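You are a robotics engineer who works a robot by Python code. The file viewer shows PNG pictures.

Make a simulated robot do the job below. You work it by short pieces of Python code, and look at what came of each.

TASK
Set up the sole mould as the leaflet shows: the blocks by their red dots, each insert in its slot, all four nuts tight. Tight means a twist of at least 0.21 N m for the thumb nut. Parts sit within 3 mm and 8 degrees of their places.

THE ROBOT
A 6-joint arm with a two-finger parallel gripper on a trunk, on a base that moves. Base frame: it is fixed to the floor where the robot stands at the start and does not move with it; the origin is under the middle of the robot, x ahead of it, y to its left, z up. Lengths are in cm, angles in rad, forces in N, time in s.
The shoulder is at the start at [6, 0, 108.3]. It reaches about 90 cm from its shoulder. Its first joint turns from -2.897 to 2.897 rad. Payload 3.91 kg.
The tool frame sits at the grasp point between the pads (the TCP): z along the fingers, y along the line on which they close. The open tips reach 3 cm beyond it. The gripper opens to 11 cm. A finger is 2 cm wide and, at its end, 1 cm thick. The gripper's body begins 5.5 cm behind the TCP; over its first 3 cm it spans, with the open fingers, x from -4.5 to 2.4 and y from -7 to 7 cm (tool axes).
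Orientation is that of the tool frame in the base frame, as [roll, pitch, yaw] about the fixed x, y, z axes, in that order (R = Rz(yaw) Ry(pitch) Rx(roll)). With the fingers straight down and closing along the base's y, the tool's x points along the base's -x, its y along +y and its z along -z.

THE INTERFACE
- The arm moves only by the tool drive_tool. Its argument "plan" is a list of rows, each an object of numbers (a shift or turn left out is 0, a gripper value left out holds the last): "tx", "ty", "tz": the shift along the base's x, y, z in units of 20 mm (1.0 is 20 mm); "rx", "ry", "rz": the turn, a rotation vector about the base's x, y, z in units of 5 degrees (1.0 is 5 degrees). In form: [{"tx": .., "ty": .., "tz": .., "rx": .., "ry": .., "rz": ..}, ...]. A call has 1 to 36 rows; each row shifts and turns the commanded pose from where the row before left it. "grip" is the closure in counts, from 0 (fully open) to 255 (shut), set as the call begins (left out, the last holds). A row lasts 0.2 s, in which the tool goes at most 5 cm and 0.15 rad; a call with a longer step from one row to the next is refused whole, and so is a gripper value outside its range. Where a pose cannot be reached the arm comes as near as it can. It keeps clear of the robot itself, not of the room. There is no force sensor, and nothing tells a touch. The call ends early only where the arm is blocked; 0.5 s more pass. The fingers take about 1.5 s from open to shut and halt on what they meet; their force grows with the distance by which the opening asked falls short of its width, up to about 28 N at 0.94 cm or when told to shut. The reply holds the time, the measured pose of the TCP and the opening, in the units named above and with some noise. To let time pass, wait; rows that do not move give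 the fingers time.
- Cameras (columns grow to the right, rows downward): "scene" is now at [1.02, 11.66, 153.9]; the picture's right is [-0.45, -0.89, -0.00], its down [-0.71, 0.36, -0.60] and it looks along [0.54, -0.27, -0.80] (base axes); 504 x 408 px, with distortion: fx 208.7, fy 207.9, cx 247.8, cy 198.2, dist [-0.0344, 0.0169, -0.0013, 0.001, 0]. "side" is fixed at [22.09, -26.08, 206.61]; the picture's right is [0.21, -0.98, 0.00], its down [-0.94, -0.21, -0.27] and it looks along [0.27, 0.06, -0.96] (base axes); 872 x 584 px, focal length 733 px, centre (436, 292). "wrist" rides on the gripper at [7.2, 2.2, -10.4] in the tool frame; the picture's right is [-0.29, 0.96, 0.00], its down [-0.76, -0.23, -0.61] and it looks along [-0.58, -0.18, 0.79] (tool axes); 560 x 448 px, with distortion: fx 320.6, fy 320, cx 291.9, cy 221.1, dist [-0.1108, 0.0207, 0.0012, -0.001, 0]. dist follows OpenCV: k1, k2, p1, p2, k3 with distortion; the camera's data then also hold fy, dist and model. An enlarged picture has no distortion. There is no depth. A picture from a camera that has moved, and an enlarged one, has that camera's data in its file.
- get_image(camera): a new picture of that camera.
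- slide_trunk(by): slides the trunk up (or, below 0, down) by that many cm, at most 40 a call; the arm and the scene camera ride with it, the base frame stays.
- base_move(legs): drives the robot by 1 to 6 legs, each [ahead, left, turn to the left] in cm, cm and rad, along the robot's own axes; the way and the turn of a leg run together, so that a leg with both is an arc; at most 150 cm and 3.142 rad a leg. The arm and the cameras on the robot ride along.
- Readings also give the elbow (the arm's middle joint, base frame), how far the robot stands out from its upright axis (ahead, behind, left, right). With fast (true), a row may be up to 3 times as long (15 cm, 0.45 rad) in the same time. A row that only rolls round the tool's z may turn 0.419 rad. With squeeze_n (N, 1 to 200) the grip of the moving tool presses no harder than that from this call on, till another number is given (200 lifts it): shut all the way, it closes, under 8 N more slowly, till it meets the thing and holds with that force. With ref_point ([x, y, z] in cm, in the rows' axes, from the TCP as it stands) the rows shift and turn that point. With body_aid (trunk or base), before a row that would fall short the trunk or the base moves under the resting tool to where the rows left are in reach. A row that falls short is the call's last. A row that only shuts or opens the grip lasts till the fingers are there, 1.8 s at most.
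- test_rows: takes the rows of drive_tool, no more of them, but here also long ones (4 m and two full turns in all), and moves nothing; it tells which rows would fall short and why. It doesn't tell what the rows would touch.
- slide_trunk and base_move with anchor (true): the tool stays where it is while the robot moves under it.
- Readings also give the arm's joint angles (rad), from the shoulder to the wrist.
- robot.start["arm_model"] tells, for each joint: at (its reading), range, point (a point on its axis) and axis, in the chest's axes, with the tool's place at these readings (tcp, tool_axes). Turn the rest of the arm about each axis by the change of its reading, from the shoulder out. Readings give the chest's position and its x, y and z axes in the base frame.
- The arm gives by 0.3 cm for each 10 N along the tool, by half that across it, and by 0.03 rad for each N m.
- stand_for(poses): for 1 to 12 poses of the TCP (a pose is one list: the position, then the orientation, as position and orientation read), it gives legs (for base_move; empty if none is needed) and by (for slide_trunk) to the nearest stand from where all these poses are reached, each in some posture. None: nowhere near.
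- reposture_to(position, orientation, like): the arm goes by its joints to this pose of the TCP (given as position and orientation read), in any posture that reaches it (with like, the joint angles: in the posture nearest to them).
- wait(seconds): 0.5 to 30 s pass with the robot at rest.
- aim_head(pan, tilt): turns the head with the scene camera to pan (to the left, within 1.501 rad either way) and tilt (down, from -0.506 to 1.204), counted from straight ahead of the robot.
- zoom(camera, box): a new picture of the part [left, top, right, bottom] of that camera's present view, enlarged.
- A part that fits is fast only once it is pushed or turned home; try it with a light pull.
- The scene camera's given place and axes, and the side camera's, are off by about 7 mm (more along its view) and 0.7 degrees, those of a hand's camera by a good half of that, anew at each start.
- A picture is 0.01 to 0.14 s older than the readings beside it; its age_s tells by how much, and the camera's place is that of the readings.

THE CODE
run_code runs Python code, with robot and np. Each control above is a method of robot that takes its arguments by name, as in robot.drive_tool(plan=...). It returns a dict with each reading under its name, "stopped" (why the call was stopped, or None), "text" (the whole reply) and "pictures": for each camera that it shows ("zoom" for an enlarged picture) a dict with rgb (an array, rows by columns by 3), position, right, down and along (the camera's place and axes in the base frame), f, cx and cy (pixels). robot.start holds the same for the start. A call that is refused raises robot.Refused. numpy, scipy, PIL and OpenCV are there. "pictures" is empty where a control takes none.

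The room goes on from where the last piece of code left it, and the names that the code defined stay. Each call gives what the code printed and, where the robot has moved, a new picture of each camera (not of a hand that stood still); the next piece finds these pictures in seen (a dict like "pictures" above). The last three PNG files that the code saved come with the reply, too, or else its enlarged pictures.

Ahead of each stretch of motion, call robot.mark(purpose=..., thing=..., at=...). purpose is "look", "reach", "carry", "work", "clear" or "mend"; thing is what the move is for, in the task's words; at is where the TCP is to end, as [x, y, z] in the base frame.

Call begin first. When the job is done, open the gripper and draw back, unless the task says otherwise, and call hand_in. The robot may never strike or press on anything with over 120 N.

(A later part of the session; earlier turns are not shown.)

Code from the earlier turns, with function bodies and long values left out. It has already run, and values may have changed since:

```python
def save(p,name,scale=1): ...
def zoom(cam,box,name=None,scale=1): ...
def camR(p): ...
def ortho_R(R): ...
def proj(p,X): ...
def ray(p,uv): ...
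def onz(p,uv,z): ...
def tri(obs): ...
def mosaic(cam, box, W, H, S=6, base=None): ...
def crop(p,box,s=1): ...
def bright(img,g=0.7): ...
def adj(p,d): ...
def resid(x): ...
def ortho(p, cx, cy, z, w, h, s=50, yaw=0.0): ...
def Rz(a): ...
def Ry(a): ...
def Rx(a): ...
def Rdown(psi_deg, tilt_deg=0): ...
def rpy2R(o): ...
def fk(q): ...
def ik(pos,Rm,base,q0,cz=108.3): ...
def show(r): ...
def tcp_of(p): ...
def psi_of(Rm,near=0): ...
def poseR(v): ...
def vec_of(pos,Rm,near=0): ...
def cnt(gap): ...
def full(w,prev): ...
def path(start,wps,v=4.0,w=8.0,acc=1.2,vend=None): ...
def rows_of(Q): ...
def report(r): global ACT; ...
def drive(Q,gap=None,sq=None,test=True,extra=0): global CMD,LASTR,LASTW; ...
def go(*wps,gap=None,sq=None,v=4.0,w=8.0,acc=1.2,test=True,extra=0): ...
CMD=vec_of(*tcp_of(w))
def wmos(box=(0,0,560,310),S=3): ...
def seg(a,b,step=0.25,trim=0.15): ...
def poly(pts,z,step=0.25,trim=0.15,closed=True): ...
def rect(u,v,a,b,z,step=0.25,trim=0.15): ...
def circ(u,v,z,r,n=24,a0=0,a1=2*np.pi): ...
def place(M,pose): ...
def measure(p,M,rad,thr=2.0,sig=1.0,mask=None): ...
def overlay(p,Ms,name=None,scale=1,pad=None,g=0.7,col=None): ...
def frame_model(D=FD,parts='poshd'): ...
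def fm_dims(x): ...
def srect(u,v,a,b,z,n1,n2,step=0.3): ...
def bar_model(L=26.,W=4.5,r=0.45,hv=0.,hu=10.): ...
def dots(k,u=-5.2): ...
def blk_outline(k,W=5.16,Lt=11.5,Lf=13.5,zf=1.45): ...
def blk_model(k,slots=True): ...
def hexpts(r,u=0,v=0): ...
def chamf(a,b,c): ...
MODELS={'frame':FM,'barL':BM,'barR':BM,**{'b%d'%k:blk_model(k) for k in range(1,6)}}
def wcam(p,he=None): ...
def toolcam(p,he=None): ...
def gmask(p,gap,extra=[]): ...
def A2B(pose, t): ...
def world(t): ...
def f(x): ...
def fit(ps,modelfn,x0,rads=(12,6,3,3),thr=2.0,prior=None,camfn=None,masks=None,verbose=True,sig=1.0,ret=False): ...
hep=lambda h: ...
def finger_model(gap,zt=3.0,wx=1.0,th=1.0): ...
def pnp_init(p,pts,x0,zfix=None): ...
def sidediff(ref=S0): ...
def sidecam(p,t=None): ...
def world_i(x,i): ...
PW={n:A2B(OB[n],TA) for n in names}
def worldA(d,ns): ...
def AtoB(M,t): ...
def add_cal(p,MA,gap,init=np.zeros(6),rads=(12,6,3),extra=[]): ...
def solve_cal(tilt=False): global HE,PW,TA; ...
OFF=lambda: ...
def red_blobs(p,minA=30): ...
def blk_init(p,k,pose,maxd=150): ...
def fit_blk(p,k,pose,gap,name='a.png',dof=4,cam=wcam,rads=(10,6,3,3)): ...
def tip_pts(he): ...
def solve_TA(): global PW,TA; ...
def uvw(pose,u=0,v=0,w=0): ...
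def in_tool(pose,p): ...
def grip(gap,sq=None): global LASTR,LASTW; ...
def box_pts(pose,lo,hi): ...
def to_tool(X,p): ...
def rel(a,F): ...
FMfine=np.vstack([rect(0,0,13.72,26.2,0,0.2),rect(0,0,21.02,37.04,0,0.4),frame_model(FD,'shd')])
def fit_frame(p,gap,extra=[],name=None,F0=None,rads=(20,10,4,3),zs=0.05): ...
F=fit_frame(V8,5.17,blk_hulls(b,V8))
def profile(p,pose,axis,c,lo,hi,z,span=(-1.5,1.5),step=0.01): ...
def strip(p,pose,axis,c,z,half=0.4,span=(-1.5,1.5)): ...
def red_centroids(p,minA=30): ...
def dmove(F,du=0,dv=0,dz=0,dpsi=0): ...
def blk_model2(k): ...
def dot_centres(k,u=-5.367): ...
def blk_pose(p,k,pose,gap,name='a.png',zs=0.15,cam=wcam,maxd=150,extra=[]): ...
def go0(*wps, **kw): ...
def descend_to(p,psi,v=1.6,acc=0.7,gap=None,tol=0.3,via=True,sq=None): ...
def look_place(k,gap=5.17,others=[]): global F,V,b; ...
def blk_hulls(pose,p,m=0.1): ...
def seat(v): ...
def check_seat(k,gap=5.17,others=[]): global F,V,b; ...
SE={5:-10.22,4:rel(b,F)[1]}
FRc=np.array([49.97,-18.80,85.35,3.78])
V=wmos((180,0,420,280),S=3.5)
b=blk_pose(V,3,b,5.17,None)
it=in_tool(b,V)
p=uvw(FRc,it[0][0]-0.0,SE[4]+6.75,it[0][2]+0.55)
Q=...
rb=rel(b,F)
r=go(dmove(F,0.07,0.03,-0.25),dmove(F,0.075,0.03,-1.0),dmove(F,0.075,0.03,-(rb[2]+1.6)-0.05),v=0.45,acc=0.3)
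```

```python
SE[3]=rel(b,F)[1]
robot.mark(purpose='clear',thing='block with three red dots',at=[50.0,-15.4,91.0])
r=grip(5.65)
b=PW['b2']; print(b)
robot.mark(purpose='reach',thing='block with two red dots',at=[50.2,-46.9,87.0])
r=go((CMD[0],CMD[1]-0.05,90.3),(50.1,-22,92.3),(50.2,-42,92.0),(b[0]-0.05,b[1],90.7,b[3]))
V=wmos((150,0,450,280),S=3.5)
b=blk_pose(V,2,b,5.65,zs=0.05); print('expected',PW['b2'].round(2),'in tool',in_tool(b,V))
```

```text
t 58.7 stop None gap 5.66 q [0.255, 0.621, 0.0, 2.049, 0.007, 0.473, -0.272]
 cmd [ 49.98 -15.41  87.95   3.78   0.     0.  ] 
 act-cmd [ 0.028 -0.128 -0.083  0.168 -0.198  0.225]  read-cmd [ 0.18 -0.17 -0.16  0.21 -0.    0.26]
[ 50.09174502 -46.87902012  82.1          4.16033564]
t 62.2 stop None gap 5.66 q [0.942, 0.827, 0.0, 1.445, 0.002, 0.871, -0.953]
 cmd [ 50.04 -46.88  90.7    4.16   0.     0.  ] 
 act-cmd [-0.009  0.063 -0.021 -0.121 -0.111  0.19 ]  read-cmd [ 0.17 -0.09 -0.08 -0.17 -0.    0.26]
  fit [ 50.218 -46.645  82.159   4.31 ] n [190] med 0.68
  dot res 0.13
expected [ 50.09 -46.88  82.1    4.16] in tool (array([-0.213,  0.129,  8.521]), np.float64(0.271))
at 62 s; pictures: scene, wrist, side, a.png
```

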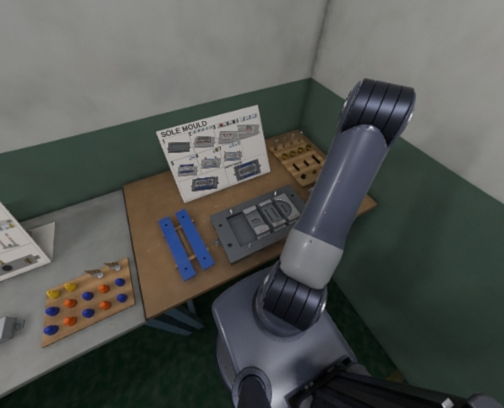

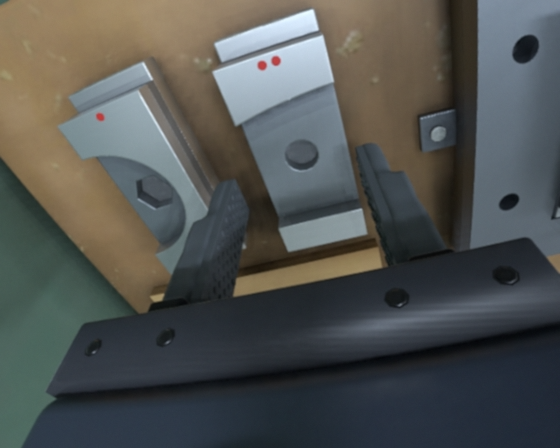

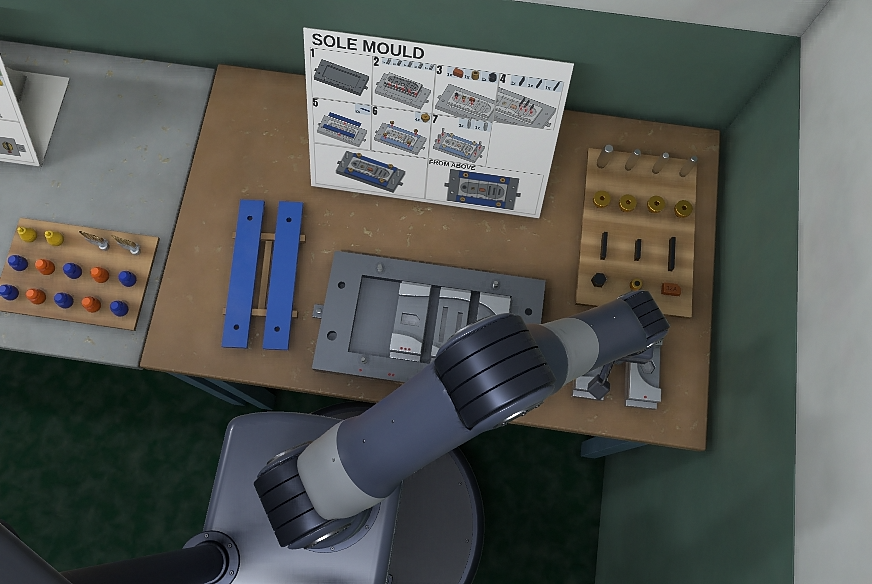

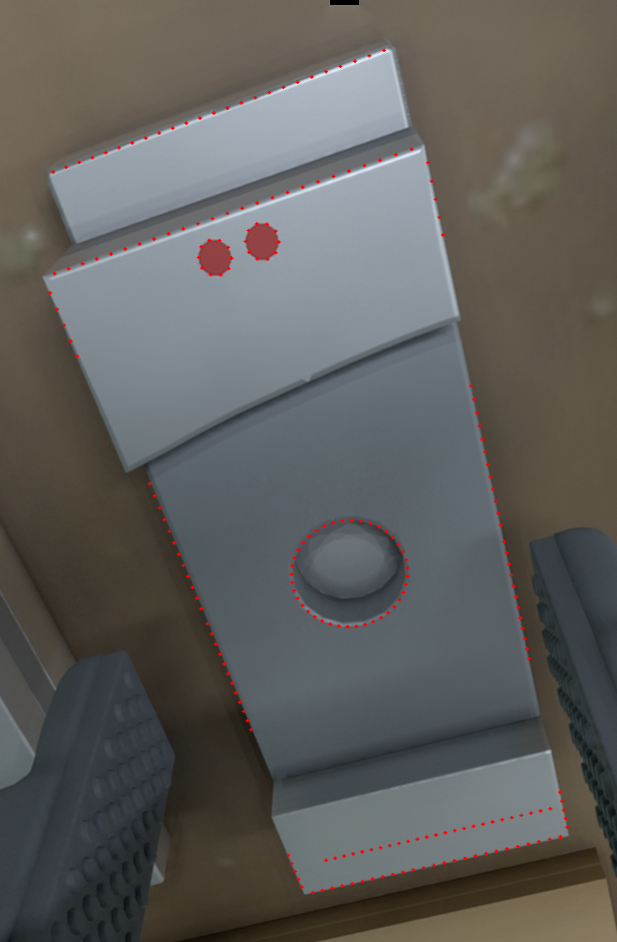

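```python
descend_to(uvw(b,0,0,4.87),b[3],gap=6.8,v=1.3,acc=0.5)
r=grip(0); assert 5.0<r['finger_gap']<5.35
V=wmos((180,0,420,280),S=3.5); b=blk_pose(V,2,b,5.17,None,zs=0.05); it=in_tool(b,V); print('in tool',it)
p=uvw(FRc,it[0][0]+0.05,SE[3]+6.73,it[0][2]+0.55)
robot.mark(purpose='carry',thing='block with two red dots',at=[round(p[0],1),round(p[1],1),88.5])
Q=path(CMD,[(CMD[0],CMD[1]+0.3,91.0,CMD[3]),(50.9,-39,93.7,FRc[3]),(49.8,-15,93.7),(p[0],p[1]-0.2,92.8),(p[0],p[1],p[2])],w=8.3); print(len(Q))
r=drive(Q)
def look_place(k,gap=5.17,others=[],zs=0.05):
    global V,b,F
    V=wmos((20,0,560,290),S=4)
    b=blk_pose(V,k,[*(ACT[:3]+poseR(ACT)@it[0]),ACT[3]+it[1]],gap,None,zs=zs)
    ex=blk_hulls(b,V)+[h for o in others for h in blk_hulls(o,V,0.3)]
    F=fit_frame(V,gap,ex)
    print('in tool',in_tool(b,V),'rel',rel(b,F).round(3))
    overlay(wcam(V),[place(MODELS['b%d'%k],b),place(FMfine,F)],'a.png',0.6)
    rb=rel(b,F)
    save(np.vstack([np.hstack([strip(wcam(V),F,0,-6.8,z,span=(rb[1]+s0,rb[1]+s0+1.5)) for s0 in(-2.0,0.5)]) for z in (0,rb[2],rb[2]+1.57)]),'b.png')
look_place(2,others=[seat(SE[k]) for k in SE])
```

```text
t 63.8 stop None gap 6.84 q [0.939, 0.901, 0.0, 1.454, 0.007, 0.784, -0.963]
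 cmd [ 50.23 -46.71  87.05   4.43   0.     0.  ] 
 act-cmd [-0.035  0.042 -0.28   0.218  0.161  0.017]  read-cmd [ 0.11 -0.08 -0.3   0.13  0.23  0.21]
t 64.9 stop None gap 5.14 q [0.939, 0.901, 0.0, 1.454, 0.007, 0.785, -0.963]
 cmd [ 50.23 -46.71  87.05   4.43   0.     0.  ] 
 act-cmd [-0.041  0.042 -0.234  0.205  0.129  0.028]  read-cmd [ 0.1  -0.09 -0.26  0.13  0.23  0.21]
  fit [ 50.242 -46.665  81.955   4.574] n [120] med 0.85
  dot res 0.12
in tool (array([-0.045, -0.007,  4.861]), np.float64(-0.062))
16
t 68.9 stop None gap 5.14 q [0.035, 0.511, 0.0, 2.084, 0.003, 0.543, -0.049]
 cmd [49.31 -8.7  90.76  3.78  0.    0.  ] 
 act-cmd [ 0.166  0.169 -0.057  0.283 -0.005  0.151]  read-cmd [ 0.38 -0.01 -0.09  0.21  0.23  0.15]
  fit [49.534 -8.528 85.849  3.989] n [118] med 1.12
  dot res 0.14
  fit [ 50.009 -18.784  85.277   3.776] n [147] med 0.21
in tool (array([-0.061, -0.016,  4.854]), np.float64(-0.075)) rel [ 0.202 10.265  0.572  0.213]
at 69 s; pictures: scene, wrist, side, a.png, b.png
```

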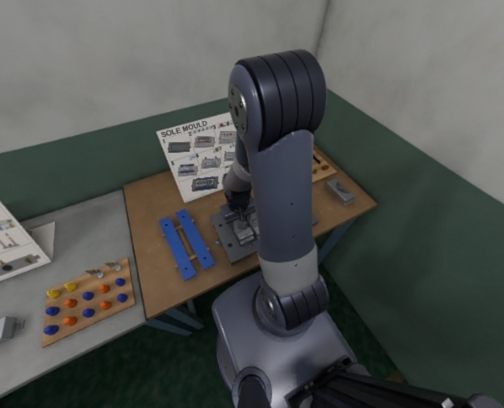

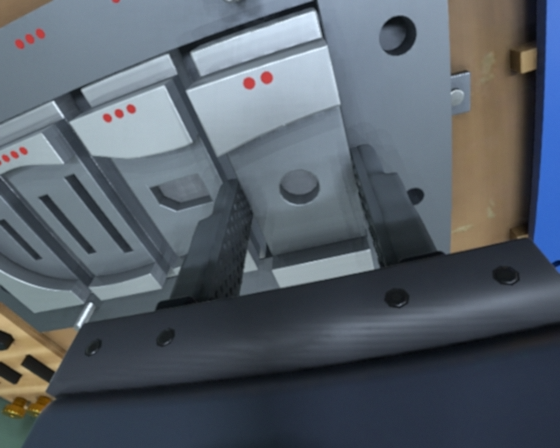

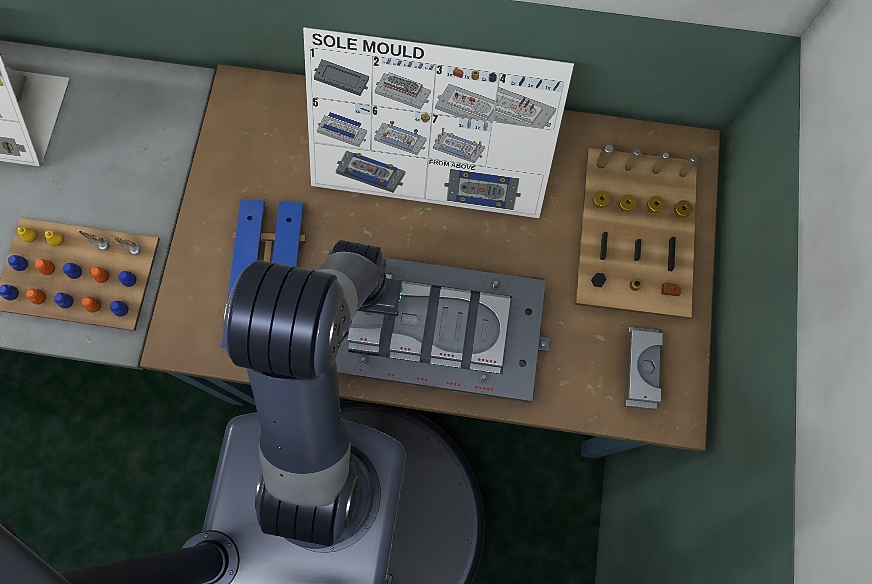

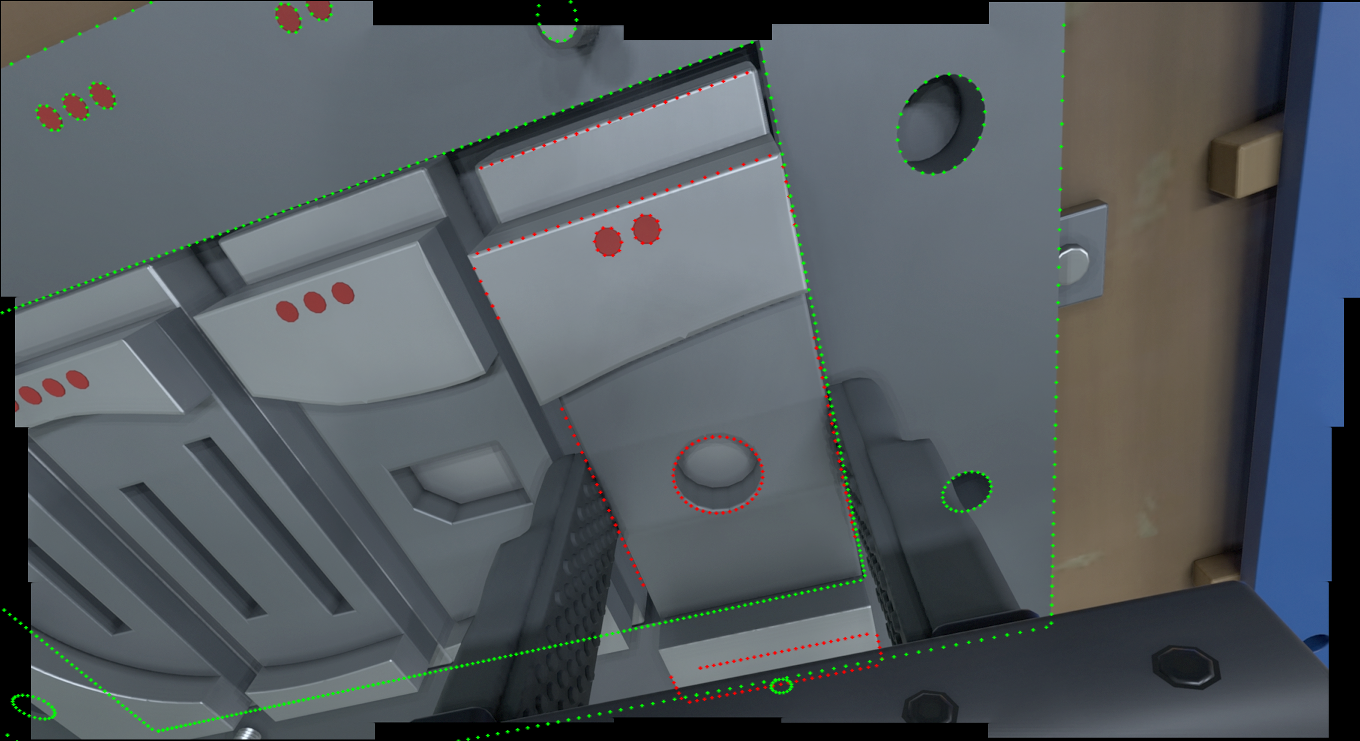

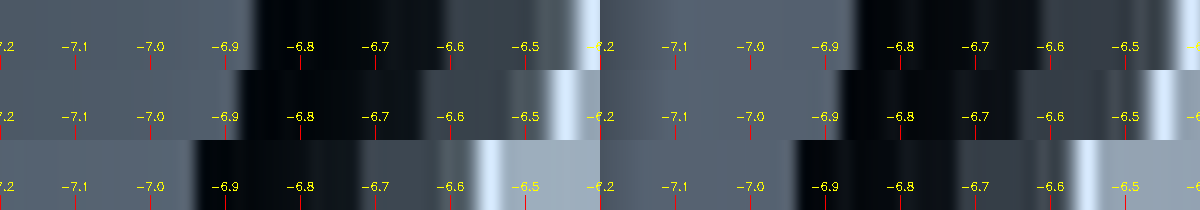

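```python
r=go(dmove(F,-0.19,-0.13,-0.25,-0.2),dmove(F,-0.19,-0.13,-0.87,-0.2),v=0.3,acc=0.3)
look_place(2,others=[seat(SE[k]) for k in SE])
```

```text
t 70.5 stop None gap 5.14 q [0.042, 0.539, 0.0, 2.093, 0.003, 0.504, -0.047]
 cmd [49.13 -8.84 89.89  3.58  0.    0.  ] 
 act-cmd [ 0.22  -0.075 -0.146 -0.03   0.146  0.083]  read-cmd [ 0.33  0.02 -0.28 -0.11  0.23  0.03]
  fit [49.411 -8.916 84.89   3.453] n [117] med 0.88
  dot res 0.12
  fit [ 50.072 -18.925  85.304   3.763] n [148] med 0.47
in tool (array([-0.052, -0.013,  4.855]), np.float64(-0.097)) rel [-0.003 10.031 -0.414 -0.309]
at 71 s; pictures: scene, wrist, side, a.png, b.png
```

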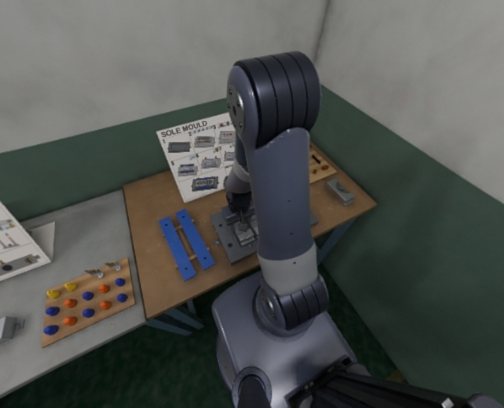

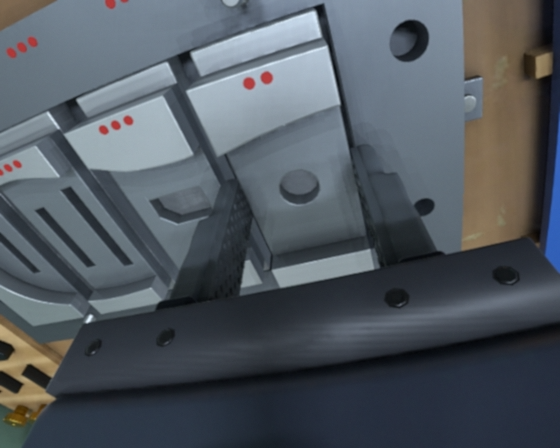

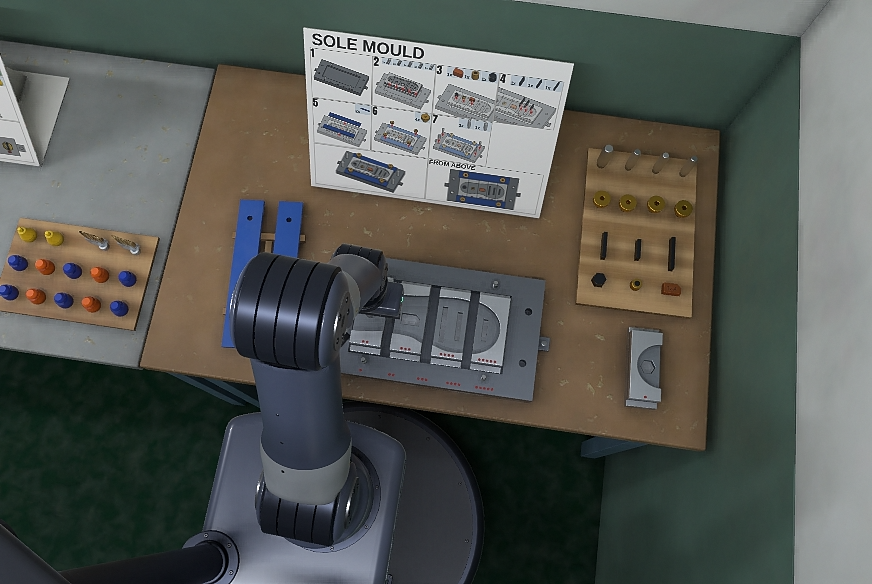

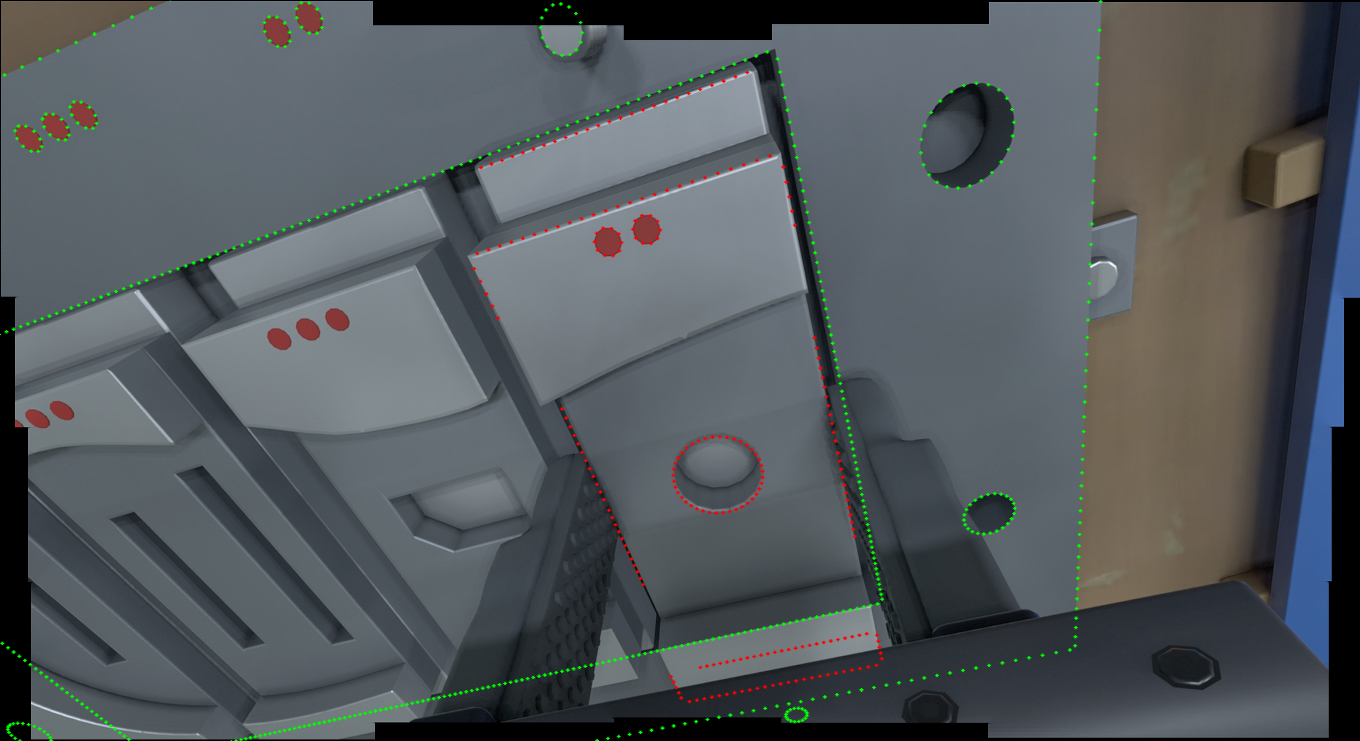

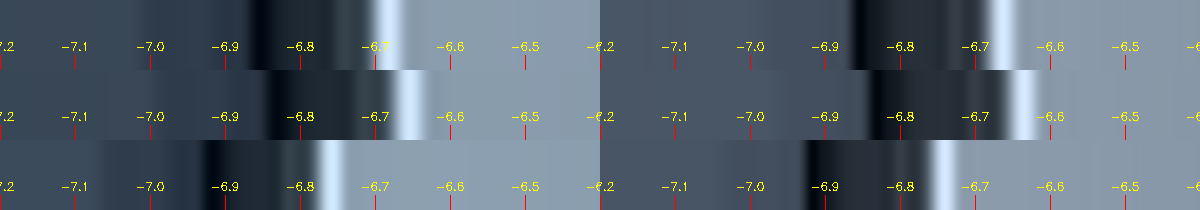

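```python
rb=rel(b,F)
r=go(dmove(F,0.02,0.04,-(rb[2]+1.6)-0.04,0.1),v=0.45,acc=0.3)
check_seat(2,others=[seat(SE[k]) for k in SE])
rb=rel(b,F); assert abs(rb[2]+1.6)<0.12
SE[2]=rb[1]
robot.mark(purpose='clear',thing='block with two red dots',at=ACT[:3].round(1).tolist())
r=grip(5.62)
rt=rel(ACT,F); print('tcp rel',rt.round(3))
```

```text
t 71.7 stop None gap 5.14 q [0.042, 0.578, 0.0, 2.096, 0.002, 0.461, -0.047]
 cmd [49.14 -8.8  88.67  3.68  0.    0.  ] 
 act-cmd [ 0.052 -0.028 -0.113 -0.013  0.171 -0.01 ]  read-cmd [ 0.25 -0.11 -0.19 -0.04  0.4   0.09]
  fit [49.263 -8.821 83.674  3.695] n [132] med 1.19
  dot res 0.16
  fit [ 49.945 -18.85   85.229   3.781] n [132] med 0.28
in tool (array([-0.052,  0.002,  4.878]), np.float64(0.028)) rel [-0.019 10.052 -1.555 -0.086]
t 72.3 stop None gap 5.62 q [0.038, 0.579, 0.0, 2.098, 0.002, 0.459, -0.044]
 cmd [49.14 -8.8  88.67  3.68  0.    0.  ] 
 act-cmd [ 0.027  0.031 -0.048 -0.01   0.196 -0.077]  read-cmd [ 0.22 -0.08 -0.16 -0.04  0.4   0.09]
tcp rel [-0.107 10.112  3.389 -0.111]
at 72 s; pictures: scene, wrist, side, a.png
```

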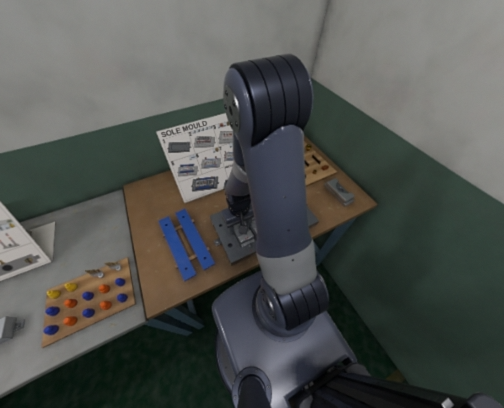

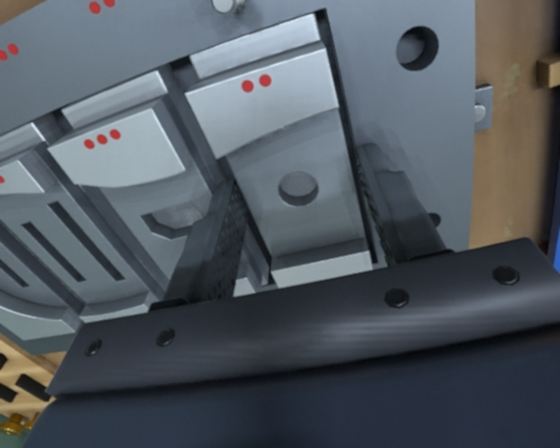

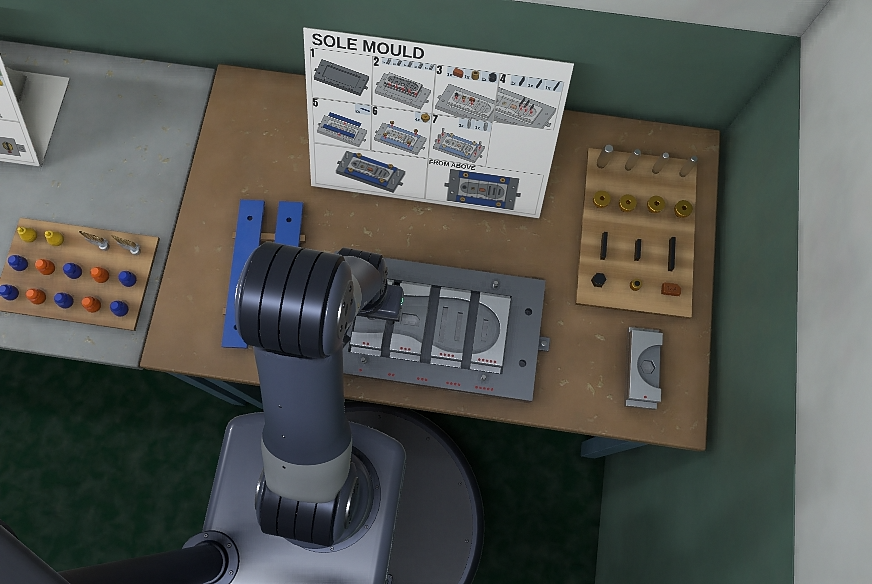

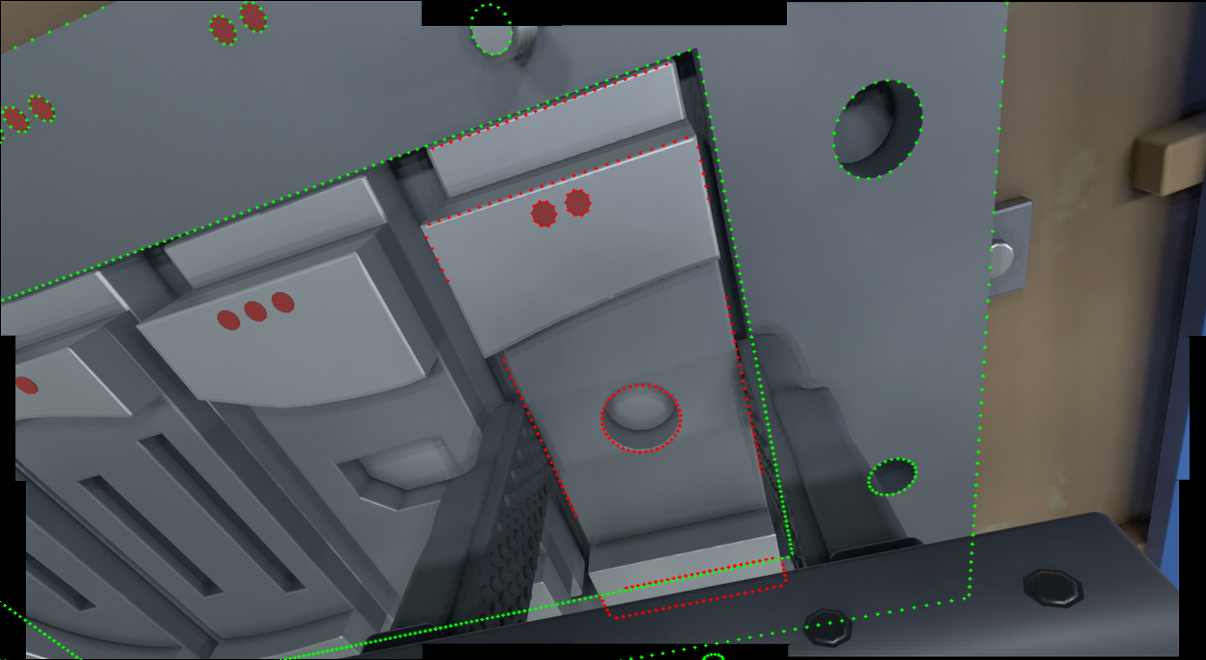

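```python
robot.mark(purpose='work',thing='slide the blocks together',at=uvw(F,0,11.4,3.3).round(1).tolist())
a=[dmove(F,0.03,0.0,1.0),dmove(F,0.05,1.5,1.7),dmove(F,0.05,5.8,1.7),dmove(F,0.05,7.1,0.9),dmove(F,0.05,7.05,-0.03)]
Q1=path(CMD,a,v=2.0,acc=0.8)
Q2=path(Q1[-1],[dmove(F,0.05,1.4,-0.03)],v=0.6,acc=0.3)
print(len(Q1),len(Q2))
r=drive(np.vstack([Q1,Q2[1:]]))
V=wmos((0,0,560,290),S=3.5)
F=fit_frame(V,r['finger_gap'],[h for v in (-10.5,-5.3,-0.1,5.1) for h in blk_hulls(seat(v),V,0.3)])
def row_state(V,F,ks,gap,vs):
    out={}
    for k,v in zip(ks,vs):
        try:
            x=blk_pose(V,k,[*uvw(F,0,v,-1.6),F[3]],gap,None,zs=0.01,maxd=60); out[k]=x; print(k,rel(x,F).round(3))
        except Exception as e: print(k,e)
    return out
out=row_state(V,F,[2,3],r['finger_gap'],[5.1,-0.1])
overlay(wcam(V),[place(FMfine,F)]+[place(MODELS['b%d'%k],x) for k,x in out.items()],'a.png',0.7)
z=zoom('side',[350,260,540,400],'b.png')
```

```text
9 13
t 76.5 stop None gap 5.54 q [-0.009, 0.579, 0.0, 2.094, 0.009, 0.463, -0.003]
 cmd [49.1  -7.4  88.64  3.68  0.    0.  ] 
 act-cmd [ 0.104  0.182 -0.108  0.063  0.28   0.207]  read-cmd [ 0.2   0.01 -0.14 -0.09  0.29  0.21]
  fit [ 50.04  -18.867  85.262   3.848] n [171] med 0.38
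  fit [ 49.722 -13.546  83.65    3.945] n [125] med 0.93
  dot res 0.21
2 [ 0.039  5.33  -1.611  0.097]
  fit [ 50.082 -18.654  83.639   4.077] n [179] med 0.91
  dot res 0.44
3 [ 0.055  0.209 -1.622  0.229]
at 77 s; pictures: scene, wrist, side, a.png, b.png
```

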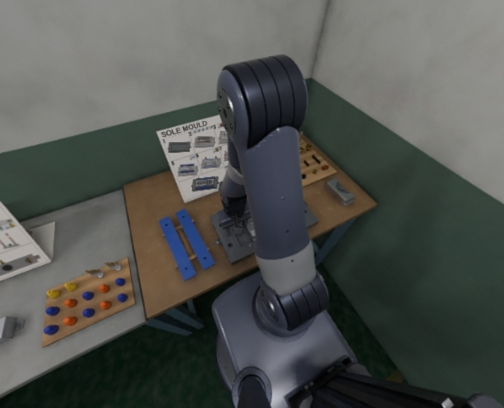

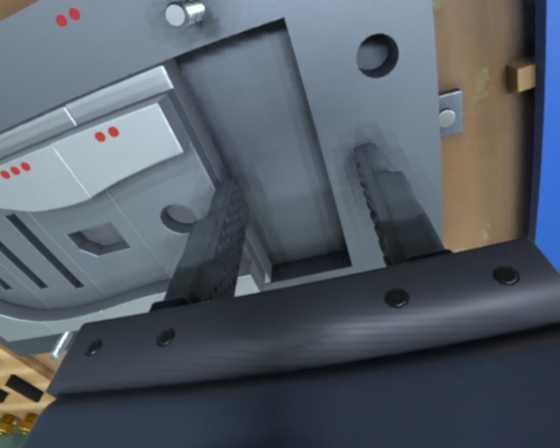

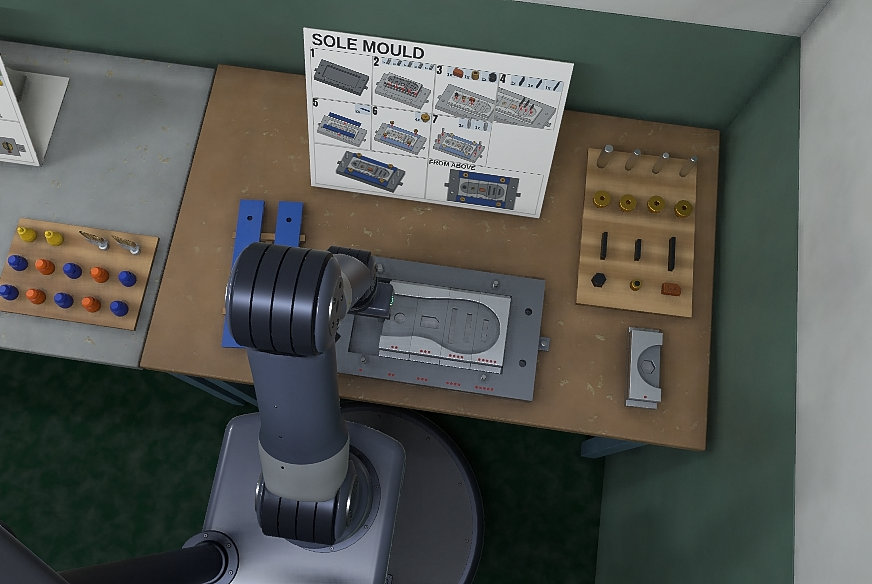

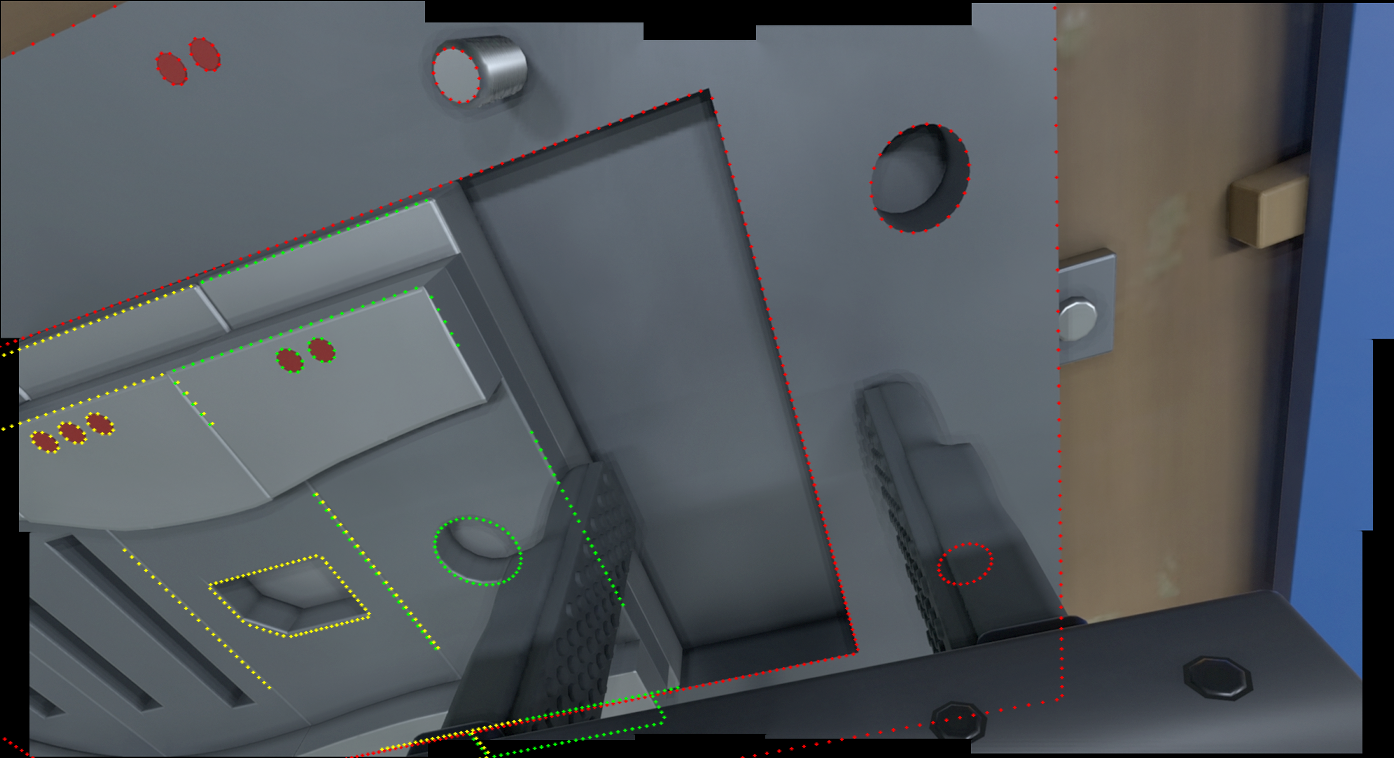

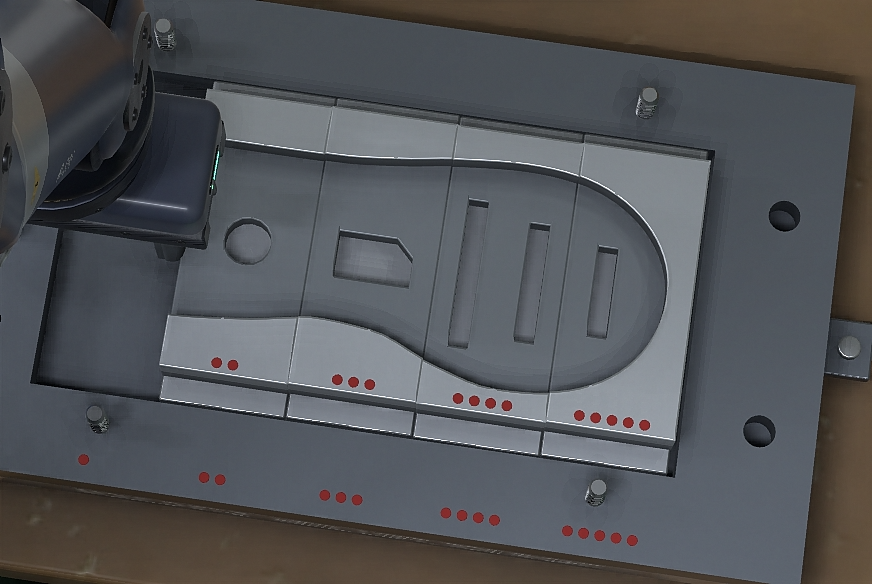

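```python
r=go(dmove(F,0,-0.47,0),v=0.25,acc=0.25)
V=wmos((0,0,560,290),S=3.5)
F=fit_frame(V,r['finger_gap'],[h for v in (-10.5,-5.3,-0.1,5.1) for h in blk_hulls(seat(v),V,0.3)])
out=row_state(V,F,[2,3],r['finger_gap'],[5.1,-0.1])
z=zoom('side',[400,275,540,385],'b.png')
sc=sidecam(z); Fs=fit(sc,lambda x:place(FMfine,[x[0],x[1],PW['frame'][2],x[2]]),[PW['frame'][0],PW['frame'][1],PW['frame'][3]],rads=(8,4,3)); Fs=np.array([Fs[0],Fs[1],PW['frame'][2],Fs[2]])
X=onz(sc,red_centroids(sc),Fs[2]+2.04); L=np.array([rel([*x,0],Fs)[:2] for x in X]); L=L[L[:,0]>-7]; print(L[np.argsort(L[:,1])].round(2).tolist())
```

```text
t 77.3 stop None gap 5.46 q [0.003, 0.581, 0.0, 2.094, 0.009, 0.461, -0.016]
 cmd [49.13 -7.87 88.64  3.68  0.    0.  ] 
 act-cmd [ 0.062  0.275 -0.095 -0.115  0.244  0.024]  read-cmd [ 0.18  0.21 -0.24 -0.09  0.29  0.21]
  fit [ 50.009 -18.892  85.326   3.696] n [172] med 0.24
  fit [ 49.696 -13.864  83.718   3.955] n [124] med 0.88
  dot res 0.11
2 [ 0.012  5.038 -1.608  0.259]
  fit [ 50.061 -18.982  83.717   4.048] n [182] med 0.87
  dot res 0.36
3 [ 0.047 -0.093 -1.609  0.352]
  fit [ 49.958 -18.919   3.514] n [388] med 0.36
[[-5.32, -11.8], [-5.32, -11.15], [-5.32, -10.5], [-5.33, -9.85], [-5.32, -9.2], [-5.36, -6.31], [-5.36, -5.66], [-5.36, -5.0], [-5.36, -4.35], [-5.33, -0.81], [-5.33, -0.16], [-5.32, 0.49], [-5.37, 4.68], [-5.37, 5.34]]
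at 77 s; pictures: scene, wrist, side, b.png
```

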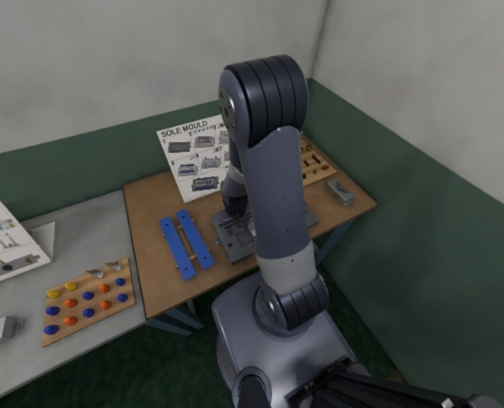

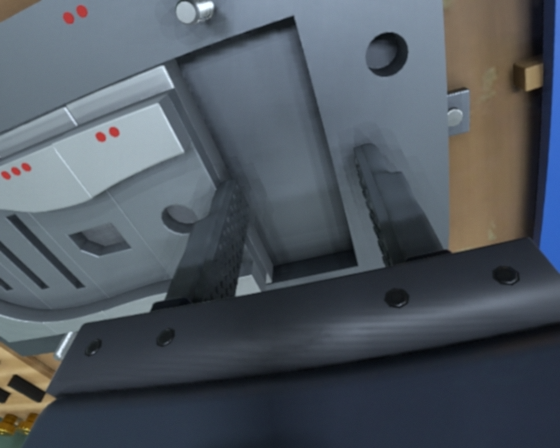

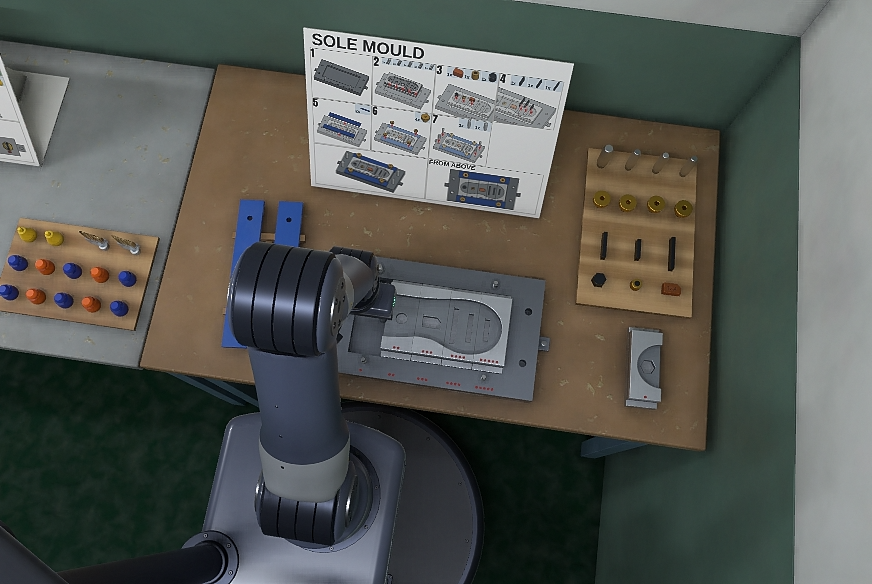

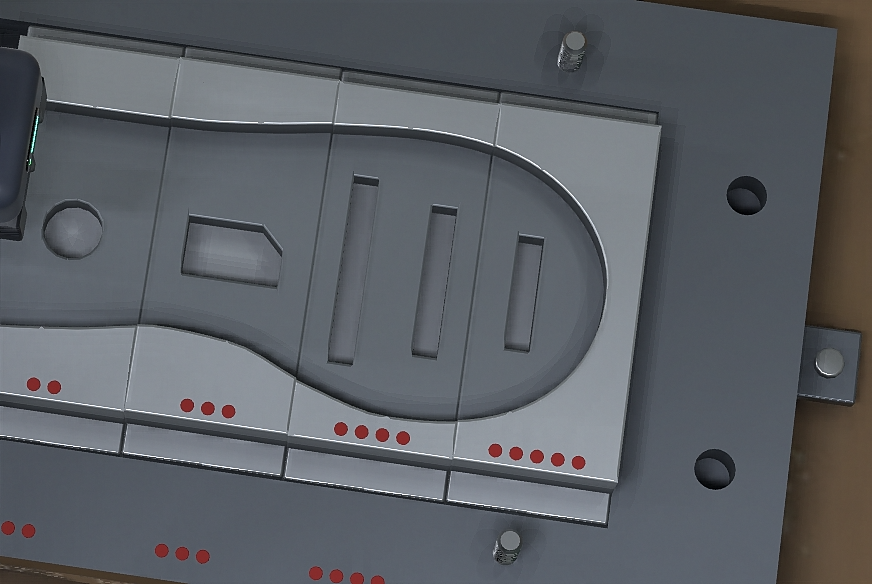

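```python
SE={5:-10.50,4:-5.33,3:-0.16,2:5.01}
b=PW['b1']+np.array([0.13,0.2,0,0.1]); p=uvw(b,0,1.99,0); print(b,p)
robot.mark(purpose='reach',thing='block with one red dot',at=[round(p[0],1),round(p[1],1),87.8])
r=go(dmove(F,0,0.5,1.6),(49.4,-13,92.0),(50.2,-47,92.0,5),(p[0],p[1],90.6,b[3]),gap=2.3)
V=wmos((110,0,420,280),S=3.5)
b=blk_pose(V,1,b,2.3,zs=0.05); print('in tool',in_tool(b,V))
save(bright(ortho(wcam(V),b[0],b[1],b[2]+3.6,7,15,60,np.radians(b[3]))),'b.png')
```

```text
[ 50.52213859 -55.47617655  82.1          5.66223568] [ 50.32579748 -53.49588612  82.1       ]
t 81.4 stop None gap 2.26 q [1.012, 0.939, 0.0, 1.223, -0.002, 0.979, -1.052]
 cmd [ 50.33 -53.5   90.6    5.66   0.     0.  ] 
 act-cmd [ 0.066  0.175 -0.111  0.006 -0.148  0.065]  read-cmd [ 0.27  0.09 -0.2  -0.01 -0.11 -0.03]
  fit [ 50.575 -55.403  81.996   5.949] n [151] med 0.87
  dot res 0.03
in tool (array([ 0.001, -2.099,  8.491]), np.float64(0.281))
at 81 s; pictures: scene, wrist, side, a.png, b.png
```

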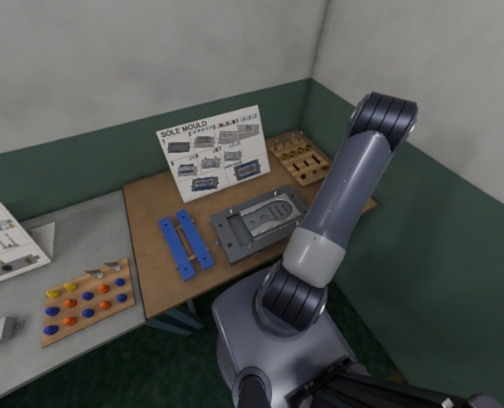

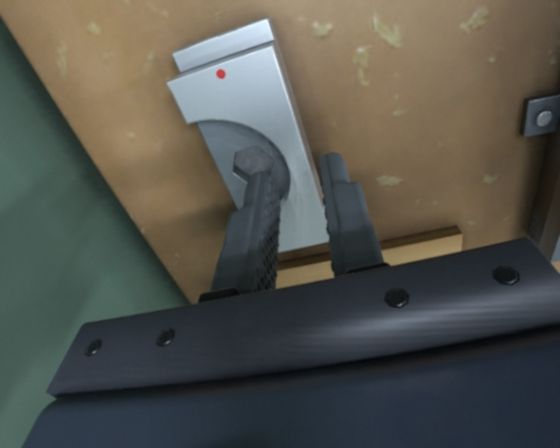

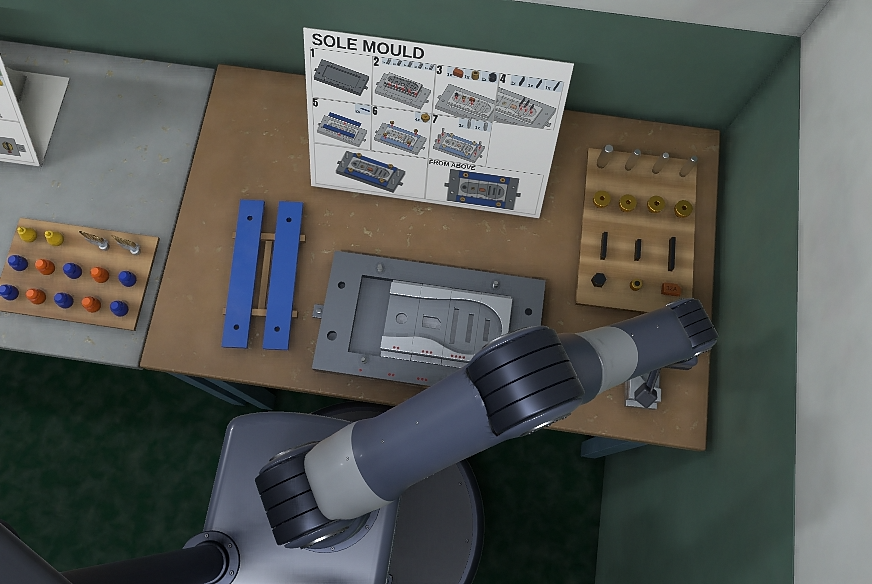

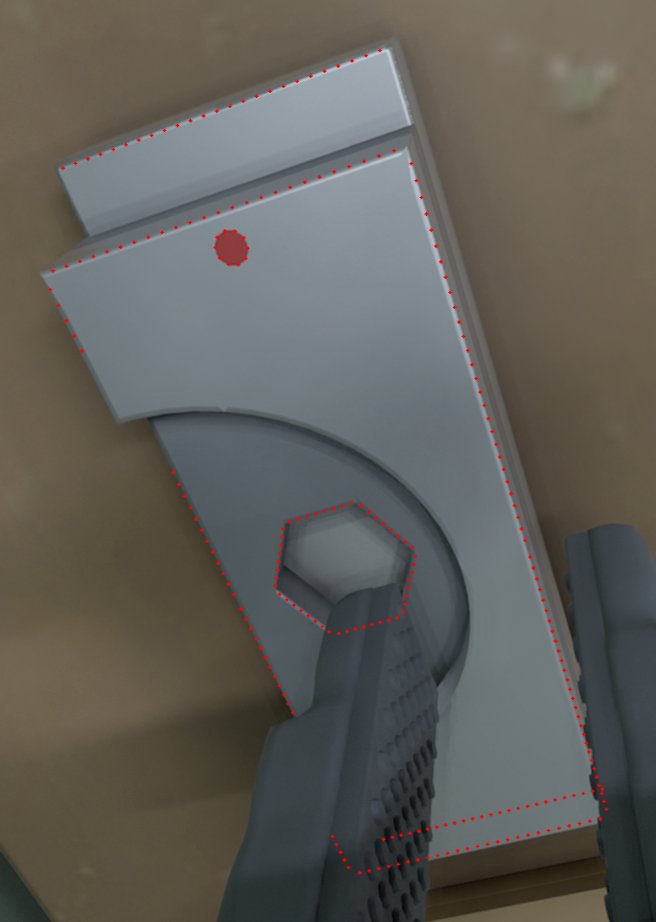

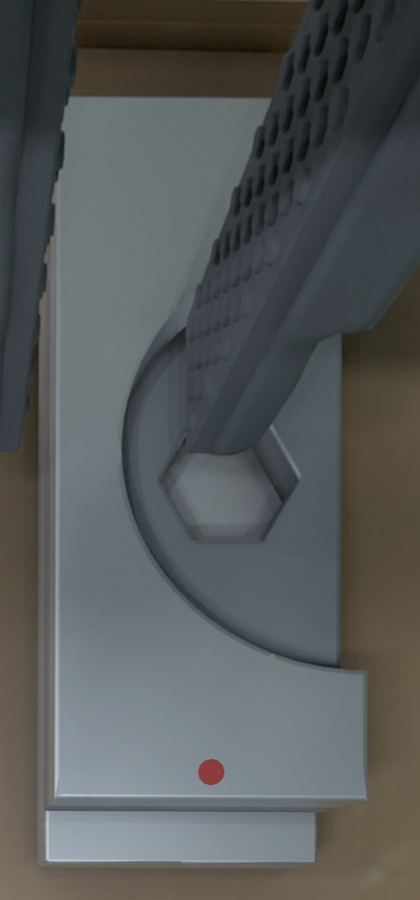

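```python
descend_to(uvw(b,-0.05,1.95,5.72),b[3],v=1.0,acc=0.5)
r=grip(0)
V=wmos((110,0,420,280),S=3.5); b=blk_pose(V,1,b,r['finger_gap'],zs=0.05); it=in_tool(b,V); print('in tool',it)
Vg1=V
```

```text
t 82.7 stop None gap 2.26 q [1.014, 0.993, 0.0, 1.22, -0.002, 0.93, -1.054]
 cmd [ 50.26 -53.64  87.83   5.94   0.     0.  ] 
 act-cmd [ 0.198  0.264 -0.098 -0.195 -0.304  0.094]  read-cmd [ 0.39 -0.07 -0.24 -0.29 -0.11  0.03]
t 83.5 stop None gap 1.27 q [1.016, 0.991, 0.0, 1.22, -0.002, 0.932, -1.059]
 cmd [ 50.26 -53.64  87.83   5.94   0.     0.  ] 
 act-cmd [ 0.22   0.064  0.029  0.157 -0.181  0.049]  read-cmd [ 0.37 -0.11 -0.29 -0.01 -0.06  0.15]
  fit [ 50.708 -55.519  82.105   6.598] n [114] med 0.58
  dot res 0.04
in tool (array([-0.041, -1.958,  5.749]), np.float64(0.498))
at 84 s; pictures: scene, wrist, side, a.png
```

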